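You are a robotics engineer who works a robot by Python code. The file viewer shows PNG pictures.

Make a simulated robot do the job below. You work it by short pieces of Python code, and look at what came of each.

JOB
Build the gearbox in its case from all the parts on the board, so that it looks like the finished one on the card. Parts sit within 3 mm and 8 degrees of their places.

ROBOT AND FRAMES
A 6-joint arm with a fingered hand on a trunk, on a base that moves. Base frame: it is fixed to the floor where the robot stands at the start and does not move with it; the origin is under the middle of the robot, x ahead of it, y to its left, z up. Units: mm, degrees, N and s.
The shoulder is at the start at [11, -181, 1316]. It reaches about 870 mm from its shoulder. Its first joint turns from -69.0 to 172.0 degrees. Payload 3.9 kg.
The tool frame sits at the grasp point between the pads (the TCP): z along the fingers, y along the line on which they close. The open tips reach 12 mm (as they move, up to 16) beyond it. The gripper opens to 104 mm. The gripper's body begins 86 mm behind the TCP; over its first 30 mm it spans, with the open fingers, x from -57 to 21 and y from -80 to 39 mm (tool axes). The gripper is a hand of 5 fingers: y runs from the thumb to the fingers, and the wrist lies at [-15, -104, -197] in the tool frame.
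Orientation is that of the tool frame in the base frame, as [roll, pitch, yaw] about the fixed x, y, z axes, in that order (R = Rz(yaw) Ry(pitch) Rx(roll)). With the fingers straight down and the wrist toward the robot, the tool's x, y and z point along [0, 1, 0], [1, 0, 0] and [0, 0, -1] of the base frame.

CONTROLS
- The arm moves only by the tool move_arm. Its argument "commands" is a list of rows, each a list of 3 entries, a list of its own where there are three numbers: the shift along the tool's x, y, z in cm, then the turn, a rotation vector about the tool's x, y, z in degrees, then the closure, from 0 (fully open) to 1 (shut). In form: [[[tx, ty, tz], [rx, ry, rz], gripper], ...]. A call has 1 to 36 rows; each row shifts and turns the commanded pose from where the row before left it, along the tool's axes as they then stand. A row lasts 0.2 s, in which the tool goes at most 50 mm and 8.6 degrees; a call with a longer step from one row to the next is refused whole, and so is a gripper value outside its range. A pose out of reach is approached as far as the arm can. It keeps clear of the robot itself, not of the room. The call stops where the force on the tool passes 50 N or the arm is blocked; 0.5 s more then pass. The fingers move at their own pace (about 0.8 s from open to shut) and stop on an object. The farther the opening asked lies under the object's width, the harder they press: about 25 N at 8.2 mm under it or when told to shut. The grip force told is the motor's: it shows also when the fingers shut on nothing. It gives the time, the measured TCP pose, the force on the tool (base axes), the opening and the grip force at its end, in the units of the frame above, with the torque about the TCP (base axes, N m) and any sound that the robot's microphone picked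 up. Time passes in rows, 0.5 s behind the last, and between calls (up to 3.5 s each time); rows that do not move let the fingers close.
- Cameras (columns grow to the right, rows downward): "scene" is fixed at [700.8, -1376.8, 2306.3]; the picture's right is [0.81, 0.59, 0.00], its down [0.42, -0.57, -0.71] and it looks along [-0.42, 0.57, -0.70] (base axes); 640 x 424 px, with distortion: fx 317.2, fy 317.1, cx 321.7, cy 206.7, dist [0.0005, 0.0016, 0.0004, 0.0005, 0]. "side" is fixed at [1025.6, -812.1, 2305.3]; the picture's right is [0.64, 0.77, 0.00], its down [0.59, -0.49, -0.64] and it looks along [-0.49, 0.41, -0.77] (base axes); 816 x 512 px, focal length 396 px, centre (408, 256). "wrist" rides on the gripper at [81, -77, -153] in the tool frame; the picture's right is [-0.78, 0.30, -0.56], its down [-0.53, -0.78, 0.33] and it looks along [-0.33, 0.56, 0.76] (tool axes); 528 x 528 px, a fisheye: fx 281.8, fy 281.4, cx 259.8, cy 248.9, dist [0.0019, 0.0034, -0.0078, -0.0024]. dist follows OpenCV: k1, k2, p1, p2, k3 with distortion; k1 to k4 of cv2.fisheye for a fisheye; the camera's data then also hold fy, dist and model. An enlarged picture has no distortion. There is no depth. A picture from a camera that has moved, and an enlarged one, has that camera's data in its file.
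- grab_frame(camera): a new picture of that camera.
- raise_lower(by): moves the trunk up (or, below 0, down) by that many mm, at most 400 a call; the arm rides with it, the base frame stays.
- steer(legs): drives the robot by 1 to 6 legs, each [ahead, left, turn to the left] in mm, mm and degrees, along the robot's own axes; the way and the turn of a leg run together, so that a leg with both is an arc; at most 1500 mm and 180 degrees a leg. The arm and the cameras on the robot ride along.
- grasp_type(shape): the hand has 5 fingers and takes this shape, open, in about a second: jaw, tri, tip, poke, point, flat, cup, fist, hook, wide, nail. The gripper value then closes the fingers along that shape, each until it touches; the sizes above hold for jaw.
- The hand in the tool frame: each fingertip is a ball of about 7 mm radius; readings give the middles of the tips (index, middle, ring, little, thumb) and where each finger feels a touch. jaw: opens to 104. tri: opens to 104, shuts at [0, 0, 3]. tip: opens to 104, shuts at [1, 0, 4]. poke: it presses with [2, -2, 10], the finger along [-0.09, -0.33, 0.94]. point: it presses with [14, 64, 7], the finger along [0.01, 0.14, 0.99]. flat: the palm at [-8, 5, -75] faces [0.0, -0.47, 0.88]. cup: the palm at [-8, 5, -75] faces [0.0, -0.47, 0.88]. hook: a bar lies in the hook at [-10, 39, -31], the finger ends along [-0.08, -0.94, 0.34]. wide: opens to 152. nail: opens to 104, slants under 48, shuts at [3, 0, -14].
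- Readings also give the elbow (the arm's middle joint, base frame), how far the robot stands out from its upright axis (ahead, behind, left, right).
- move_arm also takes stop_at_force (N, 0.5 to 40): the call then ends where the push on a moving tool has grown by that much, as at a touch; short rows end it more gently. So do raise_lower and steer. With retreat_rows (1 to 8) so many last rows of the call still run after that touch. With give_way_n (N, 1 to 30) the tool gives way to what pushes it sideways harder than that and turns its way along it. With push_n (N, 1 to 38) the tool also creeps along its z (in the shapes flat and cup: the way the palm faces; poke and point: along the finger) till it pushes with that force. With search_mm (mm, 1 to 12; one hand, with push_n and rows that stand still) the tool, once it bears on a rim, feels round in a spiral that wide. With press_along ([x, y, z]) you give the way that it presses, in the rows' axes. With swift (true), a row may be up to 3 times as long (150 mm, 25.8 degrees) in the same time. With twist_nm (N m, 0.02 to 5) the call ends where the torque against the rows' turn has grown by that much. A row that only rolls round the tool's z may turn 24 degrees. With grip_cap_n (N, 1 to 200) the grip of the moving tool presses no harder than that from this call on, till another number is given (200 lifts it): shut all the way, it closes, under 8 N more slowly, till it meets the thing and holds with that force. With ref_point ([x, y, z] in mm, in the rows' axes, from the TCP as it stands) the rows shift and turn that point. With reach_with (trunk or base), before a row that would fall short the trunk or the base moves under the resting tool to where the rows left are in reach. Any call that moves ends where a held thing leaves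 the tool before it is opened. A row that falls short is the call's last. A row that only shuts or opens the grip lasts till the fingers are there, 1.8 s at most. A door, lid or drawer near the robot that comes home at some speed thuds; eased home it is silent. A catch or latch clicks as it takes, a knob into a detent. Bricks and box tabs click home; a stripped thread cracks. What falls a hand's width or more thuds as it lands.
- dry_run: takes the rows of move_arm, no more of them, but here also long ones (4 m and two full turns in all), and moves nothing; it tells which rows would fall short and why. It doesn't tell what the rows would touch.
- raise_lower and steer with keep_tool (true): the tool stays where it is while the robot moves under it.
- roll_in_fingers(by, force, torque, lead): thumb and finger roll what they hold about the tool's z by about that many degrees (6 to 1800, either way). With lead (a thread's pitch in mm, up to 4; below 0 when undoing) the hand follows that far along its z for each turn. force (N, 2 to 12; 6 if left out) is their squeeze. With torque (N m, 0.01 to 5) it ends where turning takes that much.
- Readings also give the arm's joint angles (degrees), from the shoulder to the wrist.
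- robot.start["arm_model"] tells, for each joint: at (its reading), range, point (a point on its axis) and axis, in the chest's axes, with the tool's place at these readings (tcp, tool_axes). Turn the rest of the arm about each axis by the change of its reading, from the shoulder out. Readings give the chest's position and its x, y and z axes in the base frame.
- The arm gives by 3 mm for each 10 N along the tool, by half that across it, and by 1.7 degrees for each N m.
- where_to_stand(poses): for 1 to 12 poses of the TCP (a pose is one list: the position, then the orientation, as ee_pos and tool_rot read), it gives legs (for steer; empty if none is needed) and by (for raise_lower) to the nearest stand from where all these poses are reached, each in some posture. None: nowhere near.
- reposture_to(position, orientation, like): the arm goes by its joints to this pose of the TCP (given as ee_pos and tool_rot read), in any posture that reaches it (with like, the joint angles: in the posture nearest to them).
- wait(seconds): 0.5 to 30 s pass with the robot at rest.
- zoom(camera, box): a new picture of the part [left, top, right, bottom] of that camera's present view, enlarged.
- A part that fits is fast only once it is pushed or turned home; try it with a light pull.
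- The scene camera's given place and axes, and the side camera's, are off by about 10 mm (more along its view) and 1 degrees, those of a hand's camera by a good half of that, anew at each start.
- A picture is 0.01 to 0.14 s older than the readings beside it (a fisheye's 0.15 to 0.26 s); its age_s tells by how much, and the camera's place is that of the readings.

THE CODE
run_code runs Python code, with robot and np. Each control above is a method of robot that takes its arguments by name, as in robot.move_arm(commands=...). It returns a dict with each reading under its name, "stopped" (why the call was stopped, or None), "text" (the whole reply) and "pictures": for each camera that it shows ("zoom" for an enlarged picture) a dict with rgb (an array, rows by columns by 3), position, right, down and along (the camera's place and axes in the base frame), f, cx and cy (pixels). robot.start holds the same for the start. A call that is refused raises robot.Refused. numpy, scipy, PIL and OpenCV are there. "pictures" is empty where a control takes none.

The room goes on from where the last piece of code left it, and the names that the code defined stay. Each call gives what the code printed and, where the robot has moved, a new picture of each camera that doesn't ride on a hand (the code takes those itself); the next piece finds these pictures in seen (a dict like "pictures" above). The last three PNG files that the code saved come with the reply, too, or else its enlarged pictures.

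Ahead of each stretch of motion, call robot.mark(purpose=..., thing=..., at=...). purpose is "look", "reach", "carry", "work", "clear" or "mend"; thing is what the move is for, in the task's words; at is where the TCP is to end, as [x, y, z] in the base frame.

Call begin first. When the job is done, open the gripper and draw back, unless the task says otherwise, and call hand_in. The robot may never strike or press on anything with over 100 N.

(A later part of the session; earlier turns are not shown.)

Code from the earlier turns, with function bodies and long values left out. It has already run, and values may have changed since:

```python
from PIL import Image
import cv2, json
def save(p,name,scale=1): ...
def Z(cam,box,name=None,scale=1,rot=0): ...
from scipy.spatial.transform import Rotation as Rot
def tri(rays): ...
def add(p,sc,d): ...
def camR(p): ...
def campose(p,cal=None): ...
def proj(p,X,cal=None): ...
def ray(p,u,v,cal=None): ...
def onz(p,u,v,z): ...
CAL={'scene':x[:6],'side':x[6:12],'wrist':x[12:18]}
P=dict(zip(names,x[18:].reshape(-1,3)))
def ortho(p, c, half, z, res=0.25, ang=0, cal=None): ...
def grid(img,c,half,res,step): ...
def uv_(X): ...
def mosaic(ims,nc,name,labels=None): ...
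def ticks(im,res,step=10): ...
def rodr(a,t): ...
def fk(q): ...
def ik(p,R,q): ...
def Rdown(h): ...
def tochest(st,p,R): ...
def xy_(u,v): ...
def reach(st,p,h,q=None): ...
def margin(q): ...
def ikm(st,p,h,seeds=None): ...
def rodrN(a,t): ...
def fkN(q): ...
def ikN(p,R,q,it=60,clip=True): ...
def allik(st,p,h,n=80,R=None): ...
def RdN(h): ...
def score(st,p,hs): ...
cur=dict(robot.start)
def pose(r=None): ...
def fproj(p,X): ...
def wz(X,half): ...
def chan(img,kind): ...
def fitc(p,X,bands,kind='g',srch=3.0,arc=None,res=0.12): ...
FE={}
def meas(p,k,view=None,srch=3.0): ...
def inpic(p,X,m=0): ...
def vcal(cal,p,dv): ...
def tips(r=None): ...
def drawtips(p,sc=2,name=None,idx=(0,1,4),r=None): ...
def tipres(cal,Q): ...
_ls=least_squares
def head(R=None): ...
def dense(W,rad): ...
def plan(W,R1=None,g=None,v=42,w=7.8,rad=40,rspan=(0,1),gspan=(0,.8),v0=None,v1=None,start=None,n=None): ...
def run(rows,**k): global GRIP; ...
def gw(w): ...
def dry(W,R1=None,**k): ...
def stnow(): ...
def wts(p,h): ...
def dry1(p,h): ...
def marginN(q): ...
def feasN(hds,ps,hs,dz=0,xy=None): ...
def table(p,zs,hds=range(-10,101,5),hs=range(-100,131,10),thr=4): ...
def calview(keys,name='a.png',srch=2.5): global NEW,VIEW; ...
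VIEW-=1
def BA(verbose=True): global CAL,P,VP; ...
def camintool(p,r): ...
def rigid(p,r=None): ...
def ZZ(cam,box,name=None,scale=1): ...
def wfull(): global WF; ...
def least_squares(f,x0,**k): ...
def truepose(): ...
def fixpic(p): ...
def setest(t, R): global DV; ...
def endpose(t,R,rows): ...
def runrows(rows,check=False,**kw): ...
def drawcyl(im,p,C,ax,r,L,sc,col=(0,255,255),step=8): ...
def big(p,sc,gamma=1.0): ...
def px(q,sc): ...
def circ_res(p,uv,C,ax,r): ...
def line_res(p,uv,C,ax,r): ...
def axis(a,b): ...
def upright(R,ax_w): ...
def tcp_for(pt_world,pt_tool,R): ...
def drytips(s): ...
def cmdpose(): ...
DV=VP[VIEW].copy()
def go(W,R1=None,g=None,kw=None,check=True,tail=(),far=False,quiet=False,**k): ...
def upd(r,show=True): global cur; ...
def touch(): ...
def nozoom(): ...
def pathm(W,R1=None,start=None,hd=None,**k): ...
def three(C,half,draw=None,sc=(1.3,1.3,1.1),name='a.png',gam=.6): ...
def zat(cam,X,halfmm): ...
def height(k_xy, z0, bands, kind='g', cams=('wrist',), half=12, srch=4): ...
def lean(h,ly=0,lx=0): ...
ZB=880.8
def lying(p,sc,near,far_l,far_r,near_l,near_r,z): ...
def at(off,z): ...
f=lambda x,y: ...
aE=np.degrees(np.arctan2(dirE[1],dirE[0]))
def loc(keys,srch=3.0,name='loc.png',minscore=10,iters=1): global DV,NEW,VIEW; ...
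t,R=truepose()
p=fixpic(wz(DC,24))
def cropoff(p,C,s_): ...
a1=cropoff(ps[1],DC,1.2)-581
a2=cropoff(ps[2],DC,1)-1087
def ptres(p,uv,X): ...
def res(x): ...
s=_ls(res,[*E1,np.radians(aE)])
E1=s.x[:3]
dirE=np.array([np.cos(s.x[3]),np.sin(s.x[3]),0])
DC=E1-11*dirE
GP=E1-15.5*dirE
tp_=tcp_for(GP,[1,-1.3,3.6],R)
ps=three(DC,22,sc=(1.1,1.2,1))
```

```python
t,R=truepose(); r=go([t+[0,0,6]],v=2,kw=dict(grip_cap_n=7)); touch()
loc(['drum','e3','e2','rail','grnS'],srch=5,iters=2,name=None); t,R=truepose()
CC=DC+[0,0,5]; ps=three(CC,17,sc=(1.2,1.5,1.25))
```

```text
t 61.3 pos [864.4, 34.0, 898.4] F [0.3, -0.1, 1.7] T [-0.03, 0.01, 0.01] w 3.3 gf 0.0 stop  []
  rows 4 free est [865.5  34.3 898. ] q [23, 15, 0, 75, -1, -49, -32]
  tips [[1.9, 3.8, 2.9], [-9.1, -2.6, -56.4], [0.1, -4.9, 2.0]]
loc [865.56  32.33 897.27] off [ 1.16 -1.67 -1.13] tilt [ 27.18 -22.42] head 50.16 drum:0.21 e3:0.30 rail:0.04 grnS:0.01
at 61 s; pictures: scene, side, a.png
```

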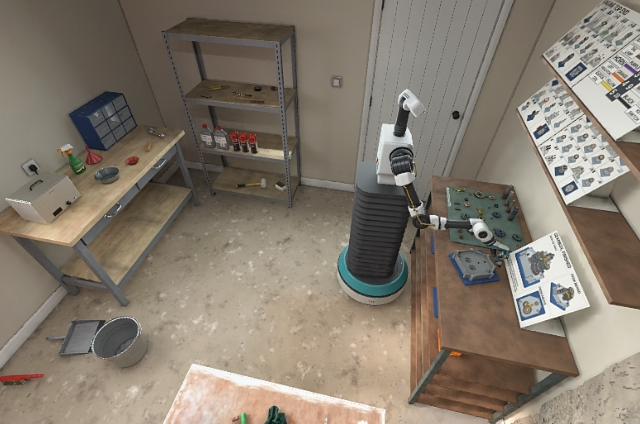

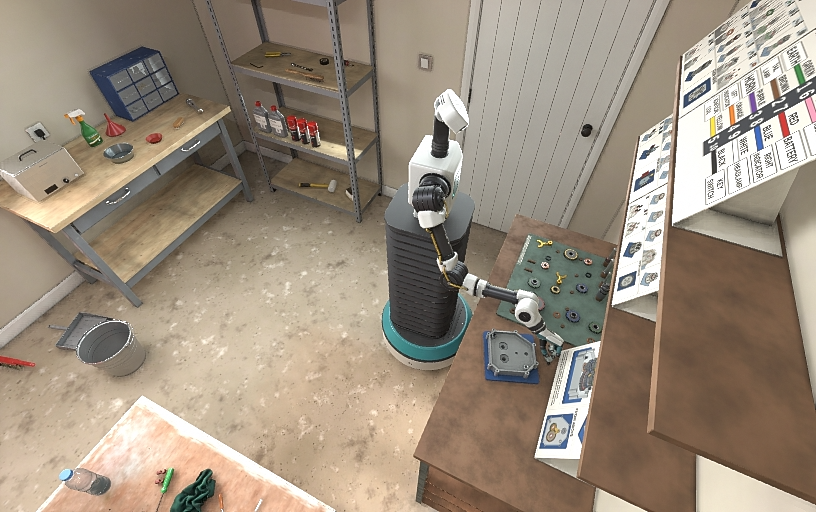

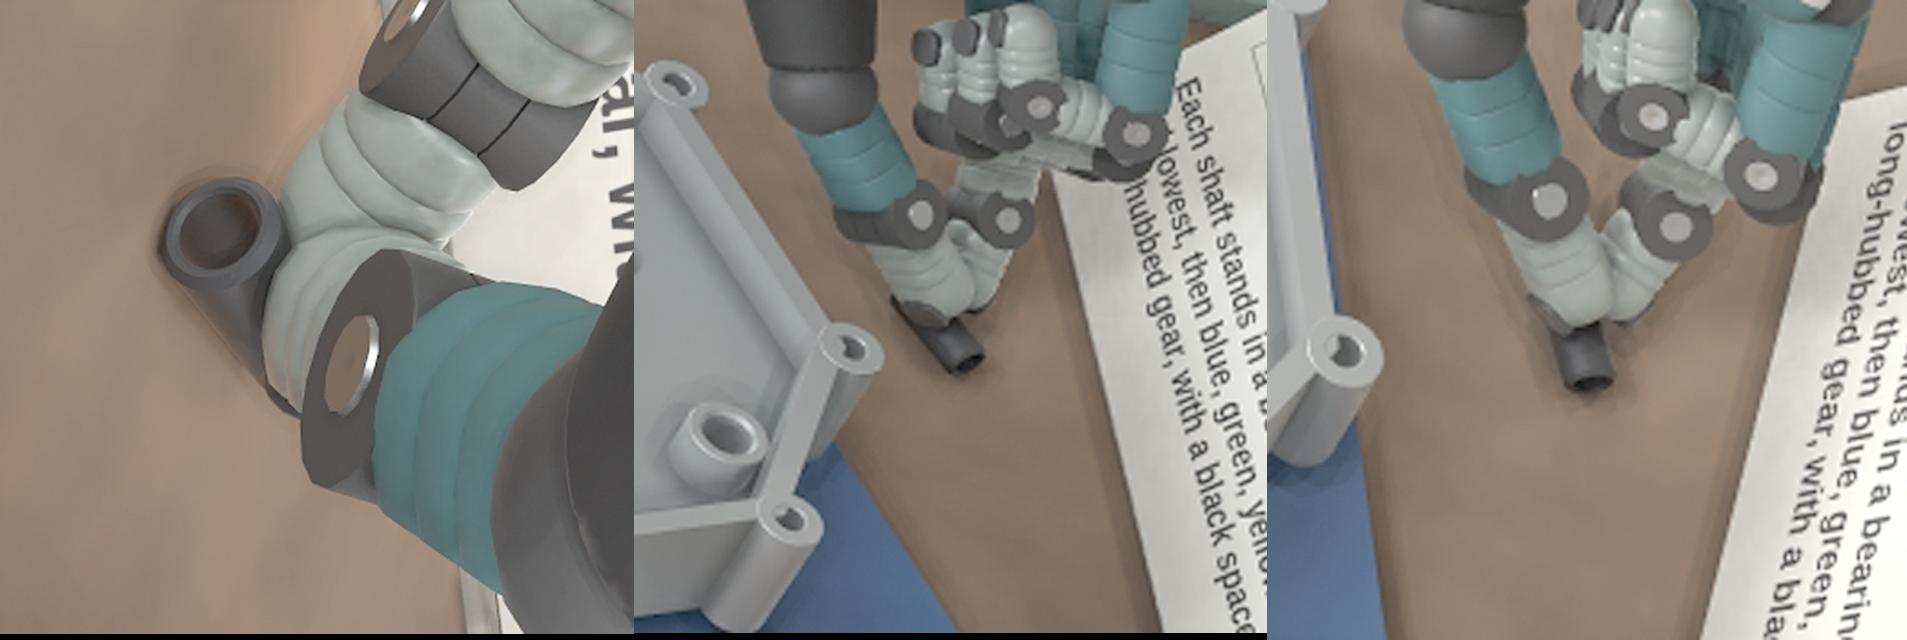

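```python
print(P['pad5'],P['red'])
for h in(35,45,55): print(h,pathm([[DC[0],DC[1],925],[P['pad5'][0],P['pad5'][1],925],P['pad5']+[0,0,-7]],h,start=(np.array([DC[0],DC[1],875]),Rdown(36))))
t,R=truepose(); robot.mark(purpose='mend',thing='dowel',at=[float(DC[0]),float(DC[1]),875])
r=go([t+[0,0,25],[DC[0]-8,DC[1]-4,962]],36,gw(50),rspan=(.25,1),gspan=(.5,1),v=18,far=True)
t,R=truepose(); upd(robot.grasp_type(shape='nail')); GRIP=0.0; setest(t,R); touch()
loc(['drum','e3','e2','e1','rail','bL','bR','bluH','grnS','wash1','red'],srch=4,iters=2,name=None); t,R=truepose()
ps=three(DC,20,lambda im,p,s_:drawcyl(im,p,E1-dirE*1.2,-dirE,5,19.6,s_),sc=(1.1,1.2,1))
```

```text
[717.5  151.91 896.45] [670.82 193.22 902.15]
35 [44, 43, 36, 26, 16, 6, -3, -7, -7]
45 [44, 44, 37, 29, 20, 11, 2, -1, -1]
55 [45, 45, 39, 32, 24, 15, 8, 5, 5]
t 62.2 pos [864.5, 32.4, 907.2] F [-0.2, 0.3, 0.6] T [-0.01, 0.0, 0.02] w 0.0 gf 6.7 stop stopped in row 3: the held thing left the tool; the commanded pose is  []
  rows 7 NOT free est [864.5  32.4 907.2] q [23, 16, 0, 77, -1, -51, -32]
t 63.1 pos [864.1, 32.1, 907.0] F [-1.5, -2.8, 1.5] T [0.06, -0.01, 0.06] w 92.2 gf 0.1 stop  ['touch: [[2.7, 54.4, 10.7], -, -, -, [4.6, -58.8, 1.7]]']
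  tips [[0.2, 48.3, 5.1], [-8.5, -3.3, -48.0], [-0.1, -52.3, 3.7]]
loc [864.71  30.62 906.2 ] off [ 0.61 -1.48 -0.8 ] tilt [ 27.09 -22.6 ] head 50.09 drum:0.20 e3:0.27 rail:0.09 grnS:0.03
at 64 s; pictures: scene, side, a.png
```

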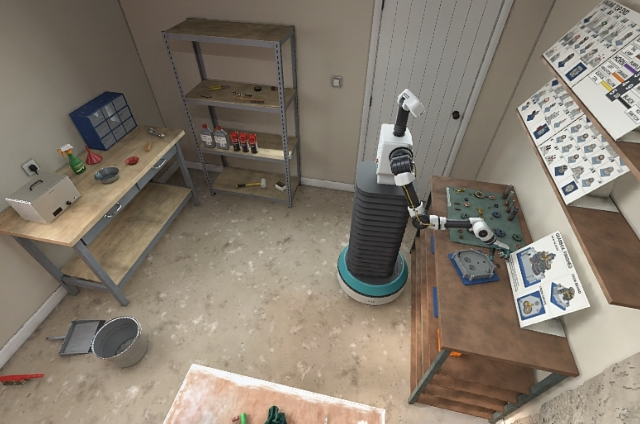

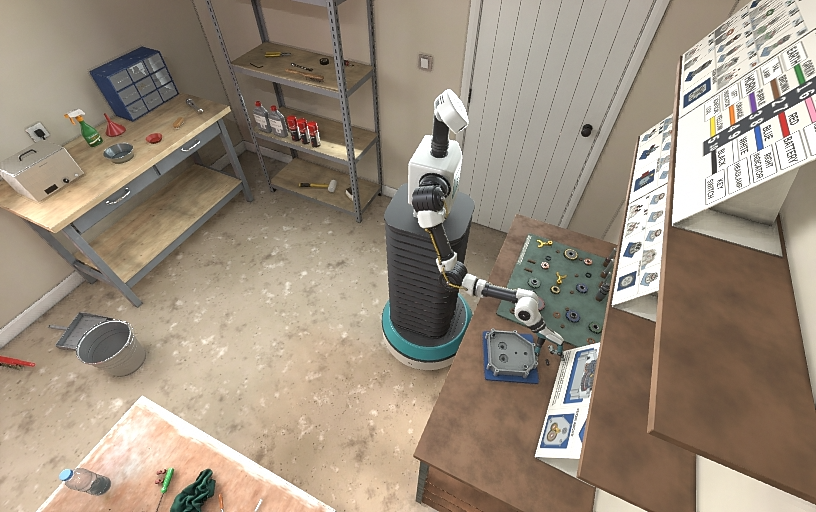

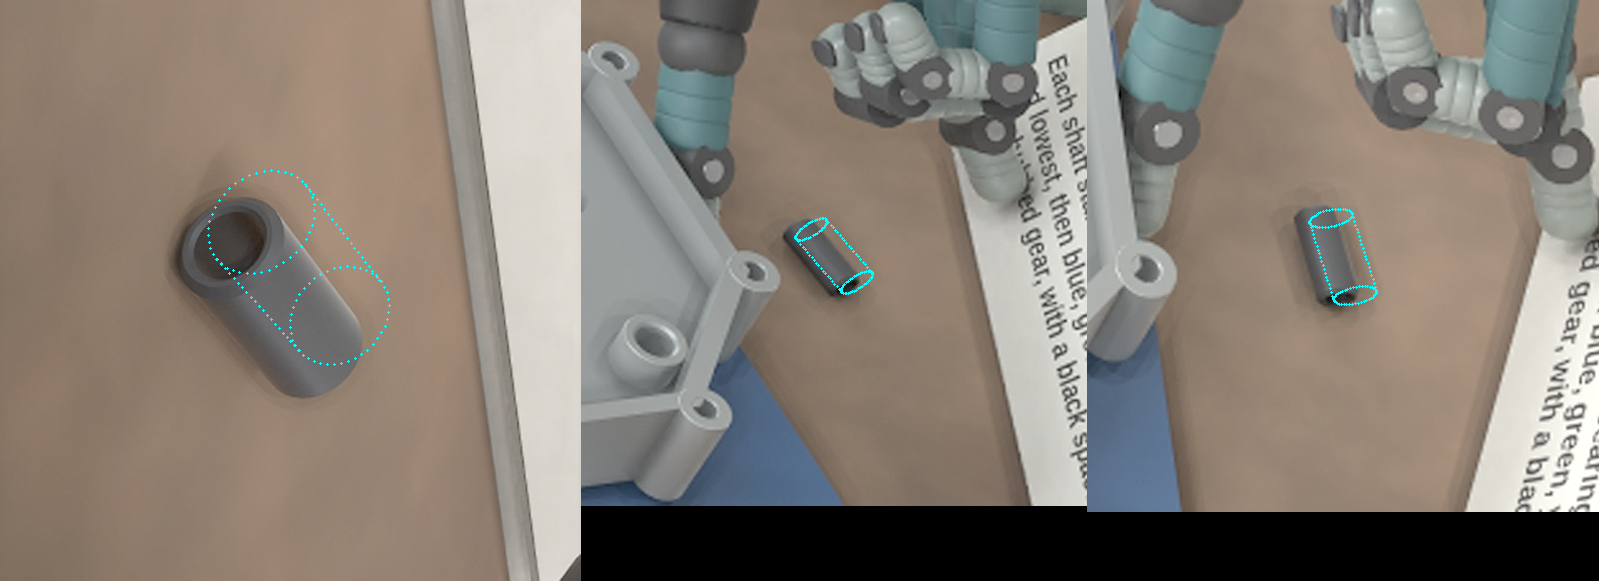

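```python
def ok():
    if cur['stopped']: raise RuntimeError('stopped: '+cur['stopped'])
GRIP=gw(70)
r=go([t+[0,0,14],[DC[0]-2,DC[1]-2,918],[DC[0]-2,DC[1]-2,905]],38,gw(22),rspan=(.25,.95),gspan=(0,.5),v=8,rad=5,far=True); ok(); print(cur['fingertips'])
loc(['drum','e3','e2','e1','rail','bL','bR','bluH','grnS','wash1','red'],srch=4,iters=2,name=None); t,R=truepose()
ps=three(DC,30,lambda im,p,s_:drawcyl(im,p,E1-dirE*1.2,-dirE,5,19.6,s_),sc=(1.3,1.2,1))
```

```text
t 69.4 pos [864.8, 26.2, 904.8] F [0.0, -0.6, 1.0] T [0.01, 0.04, 0.01] w 24.2 gf 2.5 stop  []
  rows 7 free est [866.26  25.86 905.  ] q [35, 26, 0, 64, 35, -66, -21]
[[2.2, 17.8, -14.8], [-7.3, -3.7, -47.1], [-24.9, -7.0, -54.9], [-37.1, -7.4, -61.7], [2.7, -21.1, -15.4]]
loc [864.43  26.35 894.02] off [ -0.37   0.15 -10.78] tilt [0.2  2.21] head 37.22 e2:0.03 bluH:0.38 grnS:0.09 wash1:0.19
at 69 s; pictures: scene, side, a.png
```

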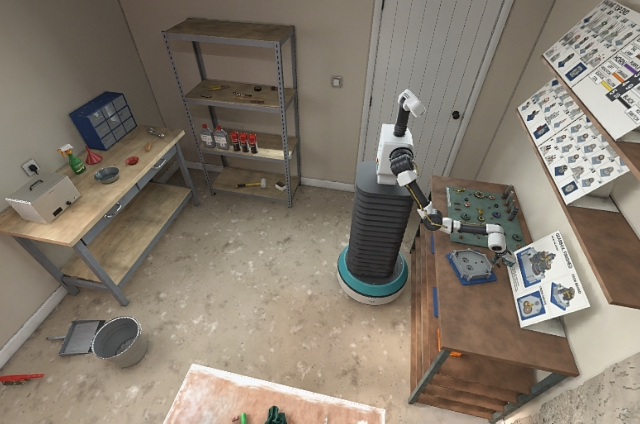

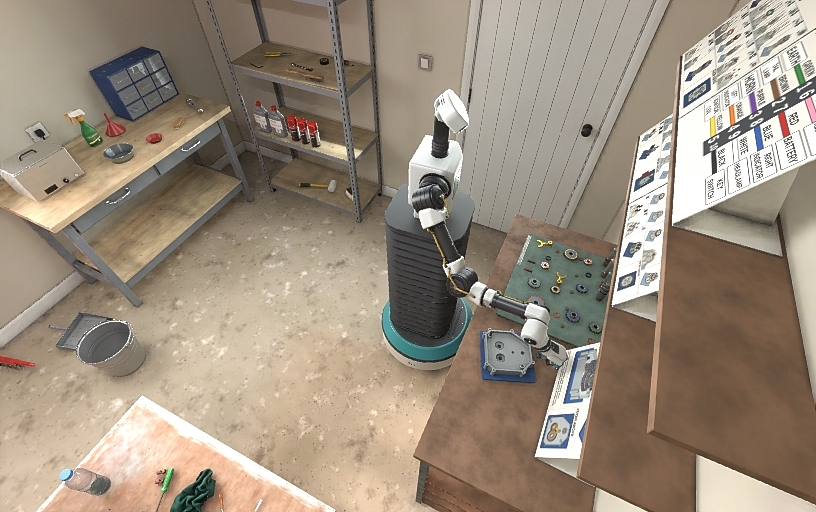

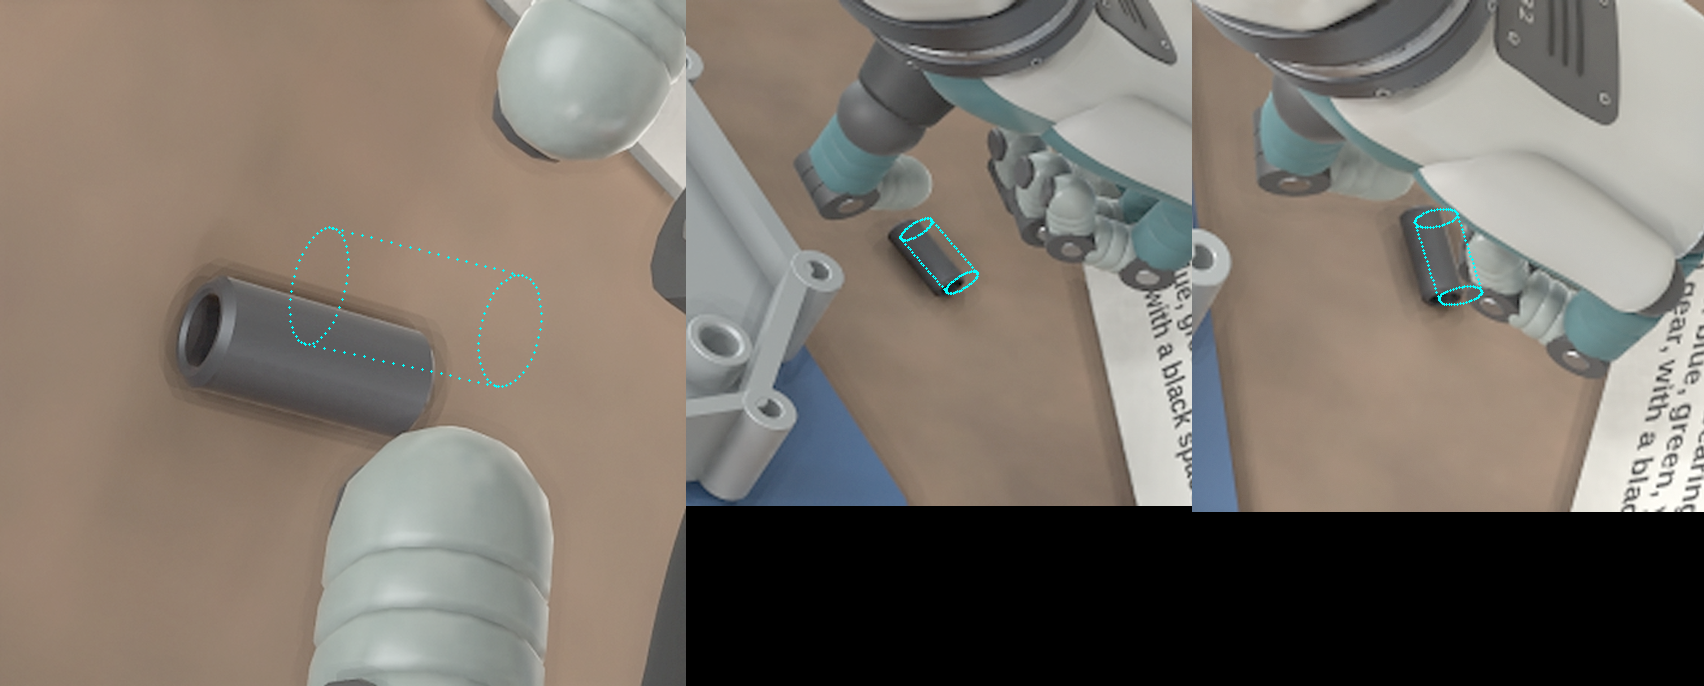

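```python
CK=['bL','bR','rail','drum','d1','d2']+['e%d'%i for i in range(1,9)]
PC0={k:P[k].copy() for k in CK}; CM=(PC0['bL']+PC0['bR'])/2; CASE=np.zeros(3)
def setcase(x):
    global CASE
    CASE=np.array(x,float); Rz=Rot.from_euler('z',x[2],degrees=True).as_matrix()
    for k in CK: P[k]=CM+Rz@(PC0[k]-CM)+[x[0],x[1],0]
def caseloc(keys,cams=('side','scene'),srch=3,name='case.png',minscore=15):
    os_=[]
    for c in cams:
        p=zat(c,(P['bL']+P['bR'])/2+(P['rail']-(P['bL']+P['bR'])/2)*.6,105)
        for k in keys: os_.append(meas(p,k,srch=srch))
    use=[o for o in os_ if o['s']>minscore]
    def res(x):
        Rz=Rot.from_euler('z',x[2],degrees=True).as_matrix(); return np.concatenate([(CM+Rz@(PC0[o['k']]-CM)+[x[0],x[1],0]-o['Y'])[:2]/(.25 if o['k'][0]=='e' else .12) for o in use])
    s=_ls(res,_ls(res,CASE,loss='soft_l1').x,loss='cauchy',f_scale=2); setcase(s.x)
    print('case',s.x.round(2),' '.join('%s:%.1f'%(o['k'],np.linalg.norm(e)) for o,e in zip(use,s.fun.reshape(-1,2))))
    if name: mosaic([cv2.resize(o['vis'],(110,110),interpolation=cv2.INTER_AREA) for o in os_],len(keys),name,['%s %.0f'%(o['k'],o['s']) for o in os_])
caseloc(['bL','bR','rail','drum'],cams=('side',),srch=16,name=None)
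caseloc(['bL','bR','rail','drum','d2','e1','e2','e4','e5','e6','e7','e8'],srch=2.5)
setest(*cmdpose())
loc(['drum','e3','e2','e1','rail','bL','bR','bluH','grnS','wash1','red'],srch=4,iters=2,name=None); t,R=truepose()
p=zat('side',P['rail'],125); Image.fromarray(big(p,1.3,.8)).save('b.png')
ps=three(DC,24,lambda im,p,s_:drawcyl(im,p,E1-dirE*1.2,-dirE,5,19.6,s_),sc=(1.1,1.2,1))
```

```text
case [-10.65  -8.77   0.58] bL:0.4 bR:0.4 rail:0.1 drum:0.1
case [-10.63  -8.75   0.61] bL:0.8 bR:1.8 rail:1.3 drum:1.8 d2:2.3 e1:0.5 e2:0.2 e4:1.2 e5:1.1 e6:1.4 e7:1.0 e8:0.3 bL:1.9 bR:2.5 rail:1.9 drum:1.4 d2:3.6 e1:0.5 e2:0.5 e4:0.5 e5:1.5 e6:1.8 e7:1.6 e8:0.4
loc [866.39  24.07 905.58] off [ 1.59 -2.13  0.78] tilt [ 0.46 -0.09] head 37.89 drum:0.08 e3:0.09 rail:0.08 bluH:0.19 grnS:0.13 wash1:0.23
at 69 s; pictures: scene, side, case.png, b.png, a.png
```

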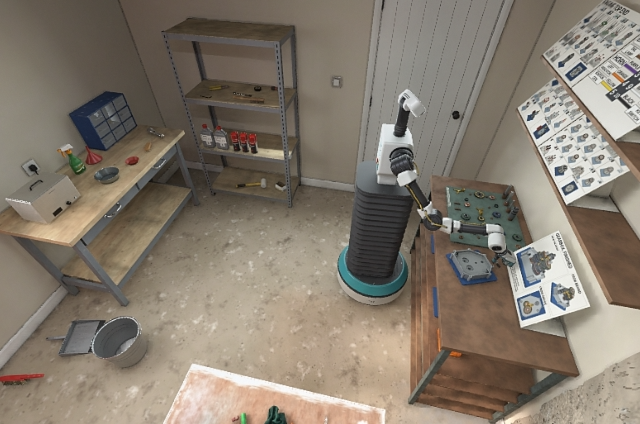

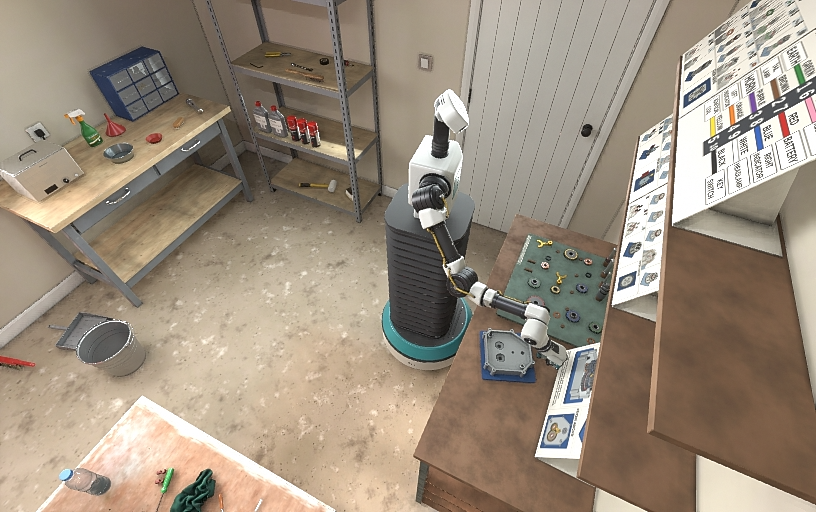

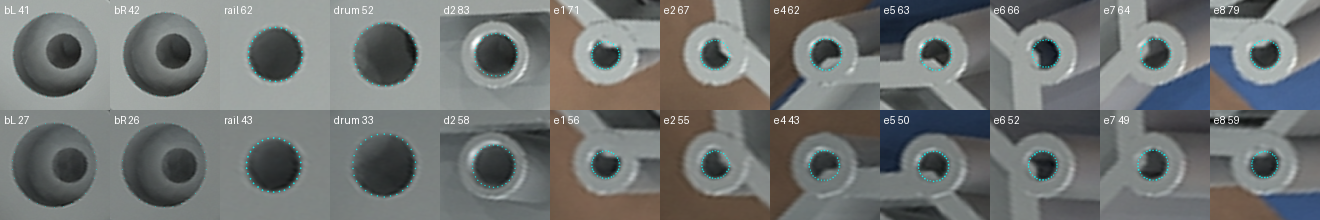

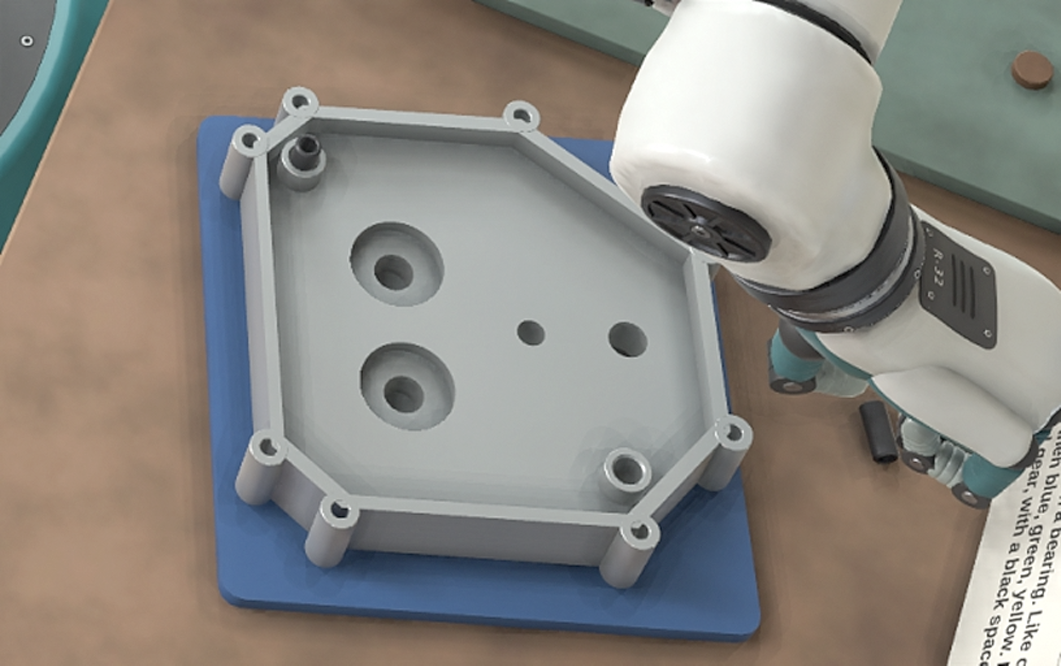

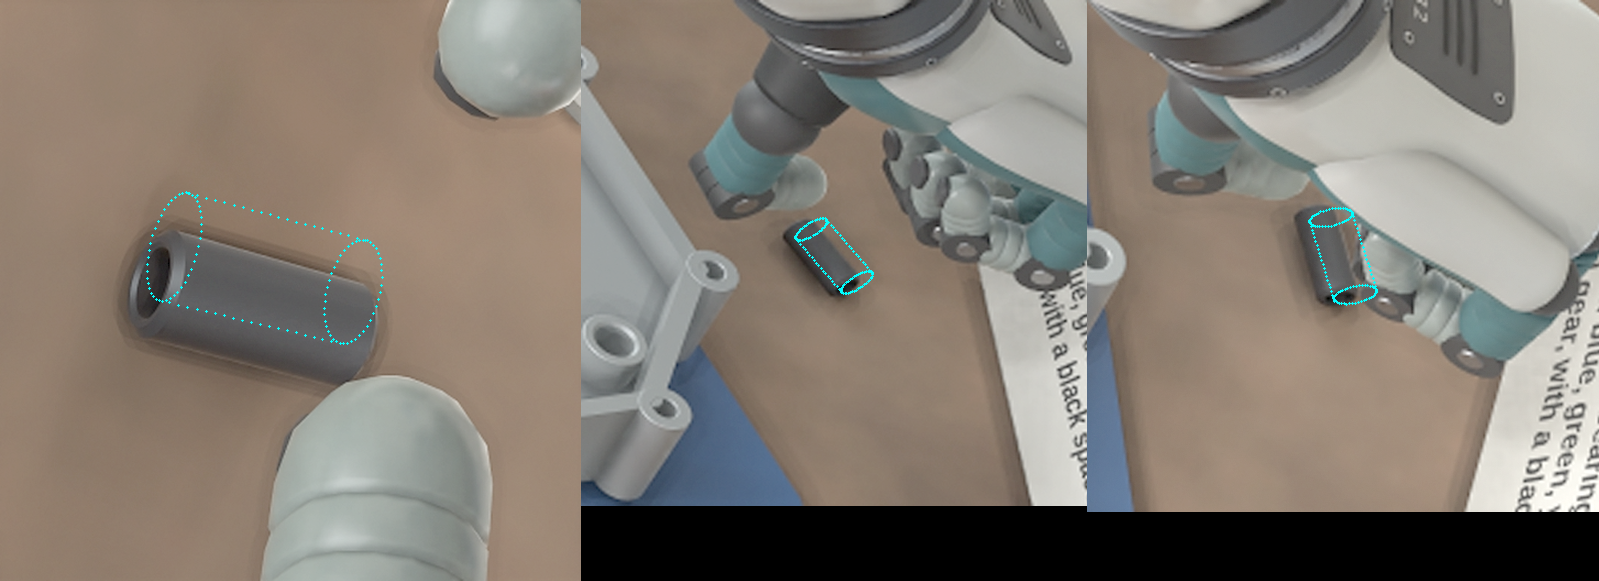

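```python
E2,dirE,aE=lying(ps[0],1.1,(152,283),(365,285),(335,383),(200,237),(160,340),885.6); E1=E2+22*dirE; DC=E2+11*dirE; print(DC,aE,uv_(DC))
KN=fixpic(wz(t+R@[3,30,-25],38)); Image.fromarray(big(KN,1.3,.7)).save('a.png')
S_=zat('side',t+R@[0,-30,-20],40); Image.fromarray(big(S_,1,.7)).save('b.png')
```

```text
[865.78  24.96 885.6 ] -36.93873109583996 [ 795.21 -343.28  885.6 ]
at 69 s; pictures: a.png, b.png
```

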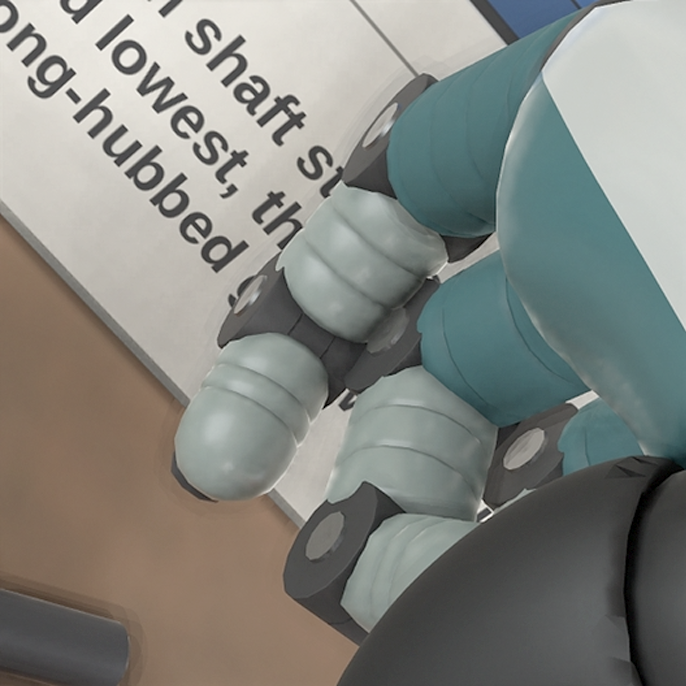

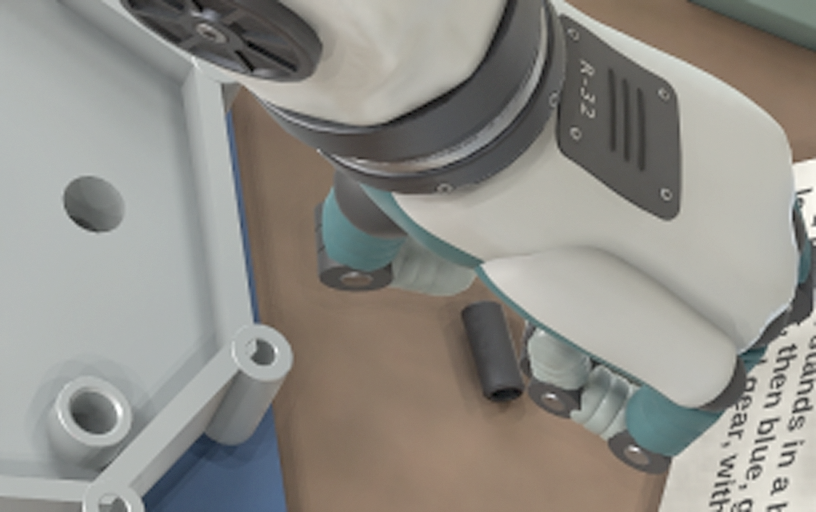

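```python
def onx(p,uv,x):
    t,R=truepose(); o,d=ray(p,*uv); o=(o-t)@R; d=d@R; return o+d*(x-o[0])/d[0]
J={'iDIP':onx(KN,px((250,293),1.3),11.5),'iPIP':onx(KN,px((381,125),1.3),14.5),'mPIP':onx(KN,px((388,333),1.3),0),'mDIP':onx(KN,px((324,538),1.3),0),'rPIP':onx(KN,px((526,449),1.3),-20),'tIP':onx(S_,(356,277),-6)}
print(J)
def cardclear(X): return (832.9+(X[2]-882.7)*.53-uv_(X)[0])*.883
for h in(38,45):
  for dy in(0,-2):
    Rg=Rdown(h); tg=np.array([DC[0],DC[1],873.6])-Rg@[2.5,-1.6-dy,0]
    print(h,dy,{k:round(cardclear(tg+Rg@(v+[-8*(k!='rPIP')-20*(k=='rPIP'),-3*(k[0]=='i'),0]))-8.5,1) for k,v in J.items() if k!='tIP'}, 'thumb fwd',(tg+Rg@(J['tIP']+[8,3-8.5,0])-(P['bL']+P['bR'])/2)@Rdown(46.2)[:,1])
print((onz(S_,283,440,888.5)-(P['bL']+P['bR'])/2)@Rdown(46.2)[:,1])
```

```text
{'iDIP': array([ 11.5 ,  30.85, -23.15]), 'iPIP': array([ 14.5 ,  42.37, -45.22]), 'mPIP': array([  0.  ,  27.64, -35.5 ]), 'mDIP': array([  0.  ,   1.16, -34.41]), 'rPIP': array([-20.  ,  23.57, -38.31]), 'tIP': array([ -6.  , -40.88, -16.18])}
38 0 {'iDIP': np.float64(6.2), 'iPIP': np.float64(7.2), 'mPIP': np.float64(9.9), 'mDIP': np.float64(32.2), 'rPIP': np.float64(8.4)} thumb fwd 139.88344808650783
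38 -2 {'iDIP': np.float64(7.9), 'iPIP': np.float64(8.9), 'mPIP': np.float64(11.6), 'mDIP': np.float64(33.9), 'rPIP': np.float64(10.1)} thumb fwd 137.90389562469224
45 0 {'iDIP': np.float64(7.2), 'iPIP': np.float64(8.9), 'mPIP': np.float64(9.7), 'mDIP': np.float64(31.2), 'rPIP': np.float64(4.7)} thumb fwd 139.4962988608426
45 -2 {'iDIP': np.float64(8.9), 'iPIP': np.float64(10.6), 'mPIP': np.float64(11.4), 'mDIP': np.float64(32.8), 'rPIP': np.float64(6.4)} thumb fwd 137.49673749389288
130.4975958757319
at 69 s; pictures: none, as the robot has not moved
```

```python
Rg=Rdown(45); tg=np.array([DC[0],DC[1],872.])-Rg@[3,-1.2,0]
r=go([tg+[0,0,18],tg],Rg,gw(20),rspan=(0,.5),gspan=(0,.4),v=5,v1=2,rad=3,kw=dict(stop_at_force=3,grip_cap_n=5)); touch()
assert cur['ee_pos'][2]<878
r=runrows([[[0,0,0],[0,0,0],1.0]]*4,grip_cap_n=5,push_n=3); touch(); setest(*pose())
ps=three(DC,22,sc=(1.1,1.2,1))
```

```text
t 71.2 pos [868.3, 26.5, 873.8] F [-0.2, 0.3, 1.9] T [0.06, 0.0, -0.01] w 20.6 gf 0.1 stop  ['touch: [[7.0, 14.9, -7.4], -, -, -, -]']
  rows 7 free est [868.75  23.69 872.  ] q [40, 26, 0, 51, 40, -62, -36]
  tips [[3.3, 17.1, -13.9], [-8.8, -3.6, -47.6], [2.5, -18.6, -15.1]]
t 72.5 pos [868.3, 26.3, 873.4] F [1.1, 0.1, 2.7] T [0.03, -0.01, -0.02] w 7.5 gf 5.0 stop  ['mean force: [0.77, 0.42, 2.76]', 'touch: [[4.6, 7.6, -10.3], -, -, -, [3.2, -6.4, -15.0]]']
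  rows 4 NOT free est [868.75  23.48 871.6 ] head 45.0 q [40, 26, 0, 51, 40, -62, -36]
  tips [[4.4, 9.0, -15.2], [-9.1, -3.9, -51.6], [2.5, -12.6, -15.7]]
at 72 s; pictures: scene, side, a.png
```

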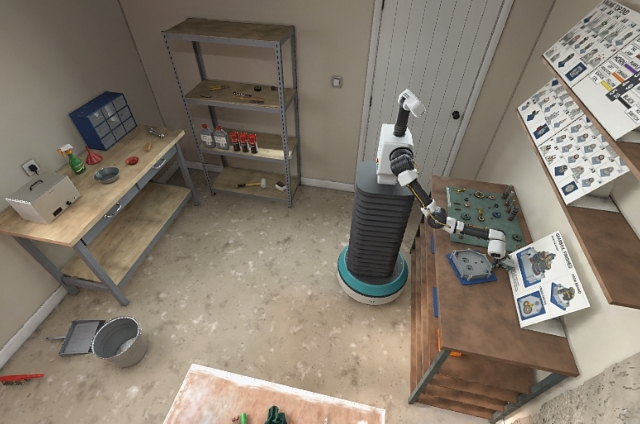

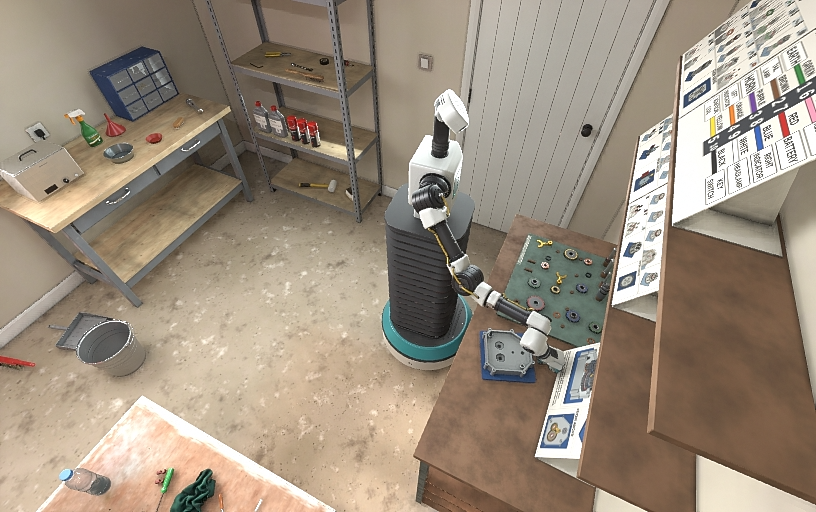

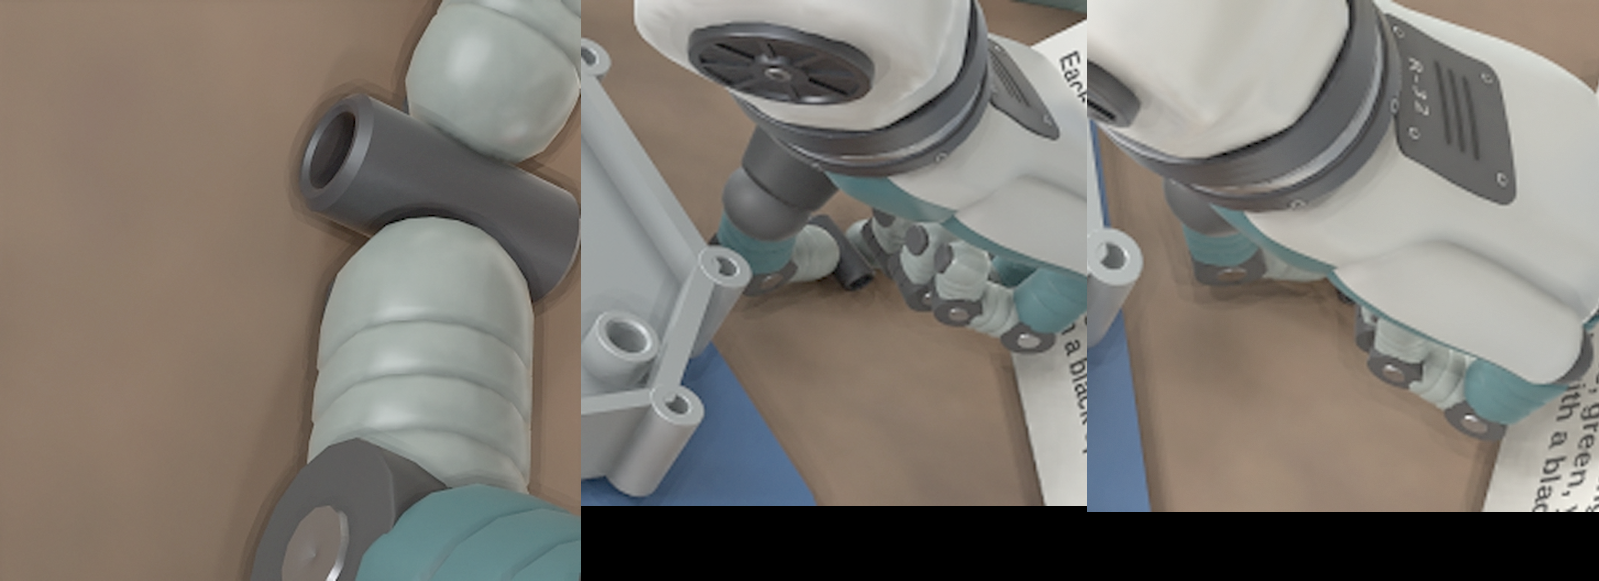

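```python
r=runrows([[[0,0,-.8],[0,0,0],1.0]]*2+[[[0,0,0],[0,0,0],1.0]],grip_cap_n=5); touch()
loc(['e3','e2','bluH','grnS','wash1','red'],srch=5,iters=2,name=None); t,R=truepose()
ps=three(t+R@[3,-1,-13],20,sc=(1.1,1.2,1))
```

```text
t 73.4 pos [868.4, 24.5, 887.6] F [0.0, -0.5, -0.3] T [0.01, -0.02, 0.0] w 4.2 gf 5.1 stop  ['touch: [[1.7, 3.6, -10.9], -, -, -, [2.8, -6.3, -13.5]]']
  rows 3 free est [868.46  26.22 889.4 ] head 45.1 q [39, 27, 0, 55, 40, -65, -33]
  tips [[4.3, 8.1, -13.3], [-9.3, -2.1, -56.8], [3.4, -11.7, -14.8]]
loc [869.21  23.72 885.69] off [ 0.81 -0.78 -1.91] tilt [-0.42  0.23] head 45.09 e3:0.07 bluH:0.30 grnS:0.07 wash1:0.17
at 73 s; pictures: scene, side, a.png
```

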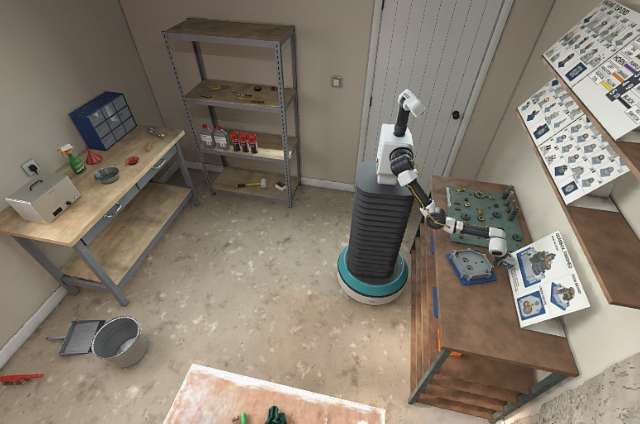

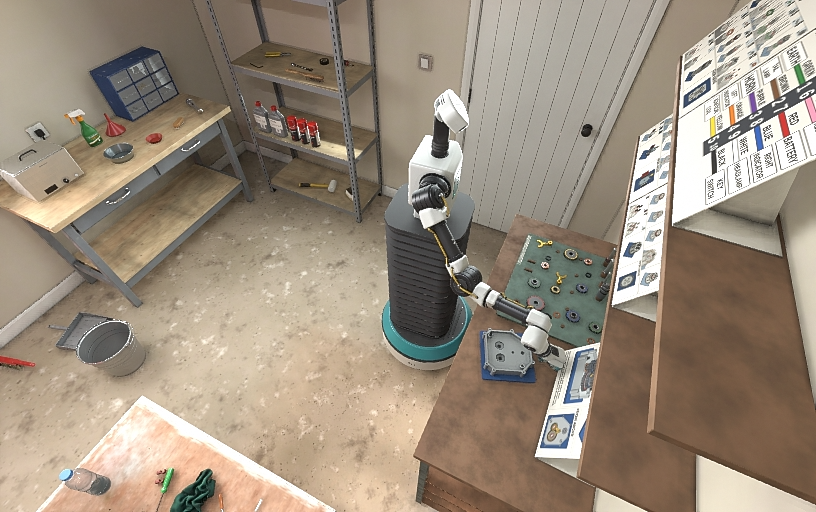

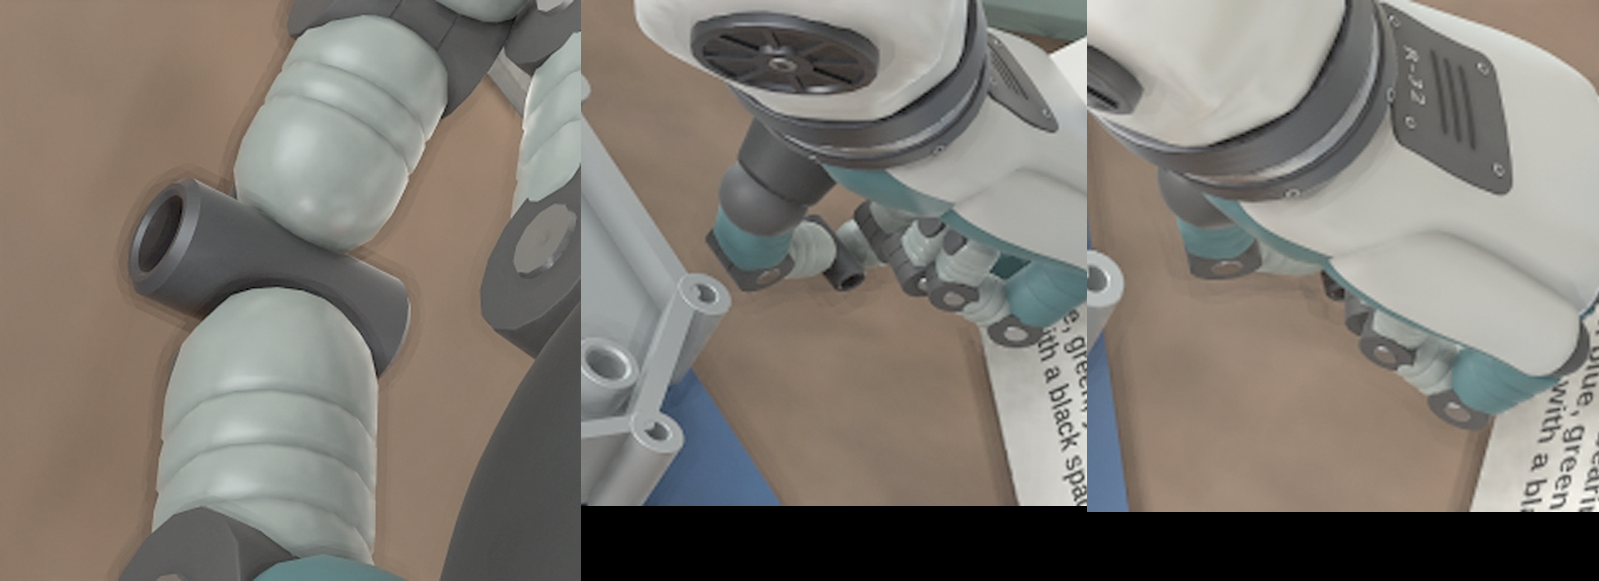

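```python
E2,dirE,aE=lying(ps[0],1.1,(159,233),(385,270),(190,314),(215,192),(150,298),t[2]+12.2); HC=(E2+11*dirE-t)@R; HA=dirE@R; print(HC,HA)
FE['pad5']=([(6,8)],'rgb')
for c in('side','scene'):
    Y,rb,s_,vis=fitc(zat(c,P['pad5'],30),P['pad5'],[(6,8)],'rgb',srch=2); print(c,Y,rb,s_)
Rs=Rdown(60); ts=tcp_for(P['pad5']+[0,0,5],HC,Rs); print(ts)
W=[t+[-4,0,48],[ts[0]+25,ts[1]-20,t[2]+48],ts+[0,0,22],ts+[0,0,7]]
robot.mark(purpose='mend',thing='dowel',at=ts.tolist())
r=go(W,Rs,v=22,rad=15,far=True,kw=dict(grip_cap_n=5)); ok(); touch()
loc(['red','yelS','grnH','bluS','bluH','fork2','brg1'],srch=4,iters=2,name=None); t,R=truepose(); print(t+R@HC-P['pad5'])
def dr(im,p,s_): drawcyl(im,p,t+R@(HC-9.8*HA),R@HA,5,19.6,s_); drawcyl(im,p,P['pad5'],[0,0,-1],7.5,5,s_,(255,0,0))
ps=three(P['pad5']+[0,0,6],22,dr,sc=(1.1,1.2,1))
```

```text
[  3.99  -2.53 -12.16] [-0.99  0.12 -0.01]
side [715.3  152.15 896.45] 7.350000000000003 1.1758084901370556
scene [717.09 152.03 896.45] 7.5000000000000036 13.817336952873799
[722.22 152.11 889.28]
t 76.4 pos [721.4, 150.6, 895.9] F [0.3, 0.1, -0.1] T [0.01, 0.02, 0.01] w 4.1 gf 4.9 stop  ['touch: [[2.0, 2.9, -10.0], -, -, -, [3.3, -6.8, -13.5]]']
  rows 13 free est [722.22 152.11 896.28] q [20, 13, 0, 93, 30, -80, -27]
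  tips [[4.3, 8.1, -13.3], [-9.3, -2.1, -56.8], [3.4, -11.7, -14.8]]
loc [722.15 151.83 897.97] off [0.75 1.23 2.07] tilt [-0.11  0.11] head 59.97 red:0.03 yelS:0.04 grnH:0.00 bluS:0.05 bluH:0.01 fork2:0.06 brg1:0.02
[-0.05 -0.3  13.7 ]
at 76 s; pictures: scene, side, a.png
```

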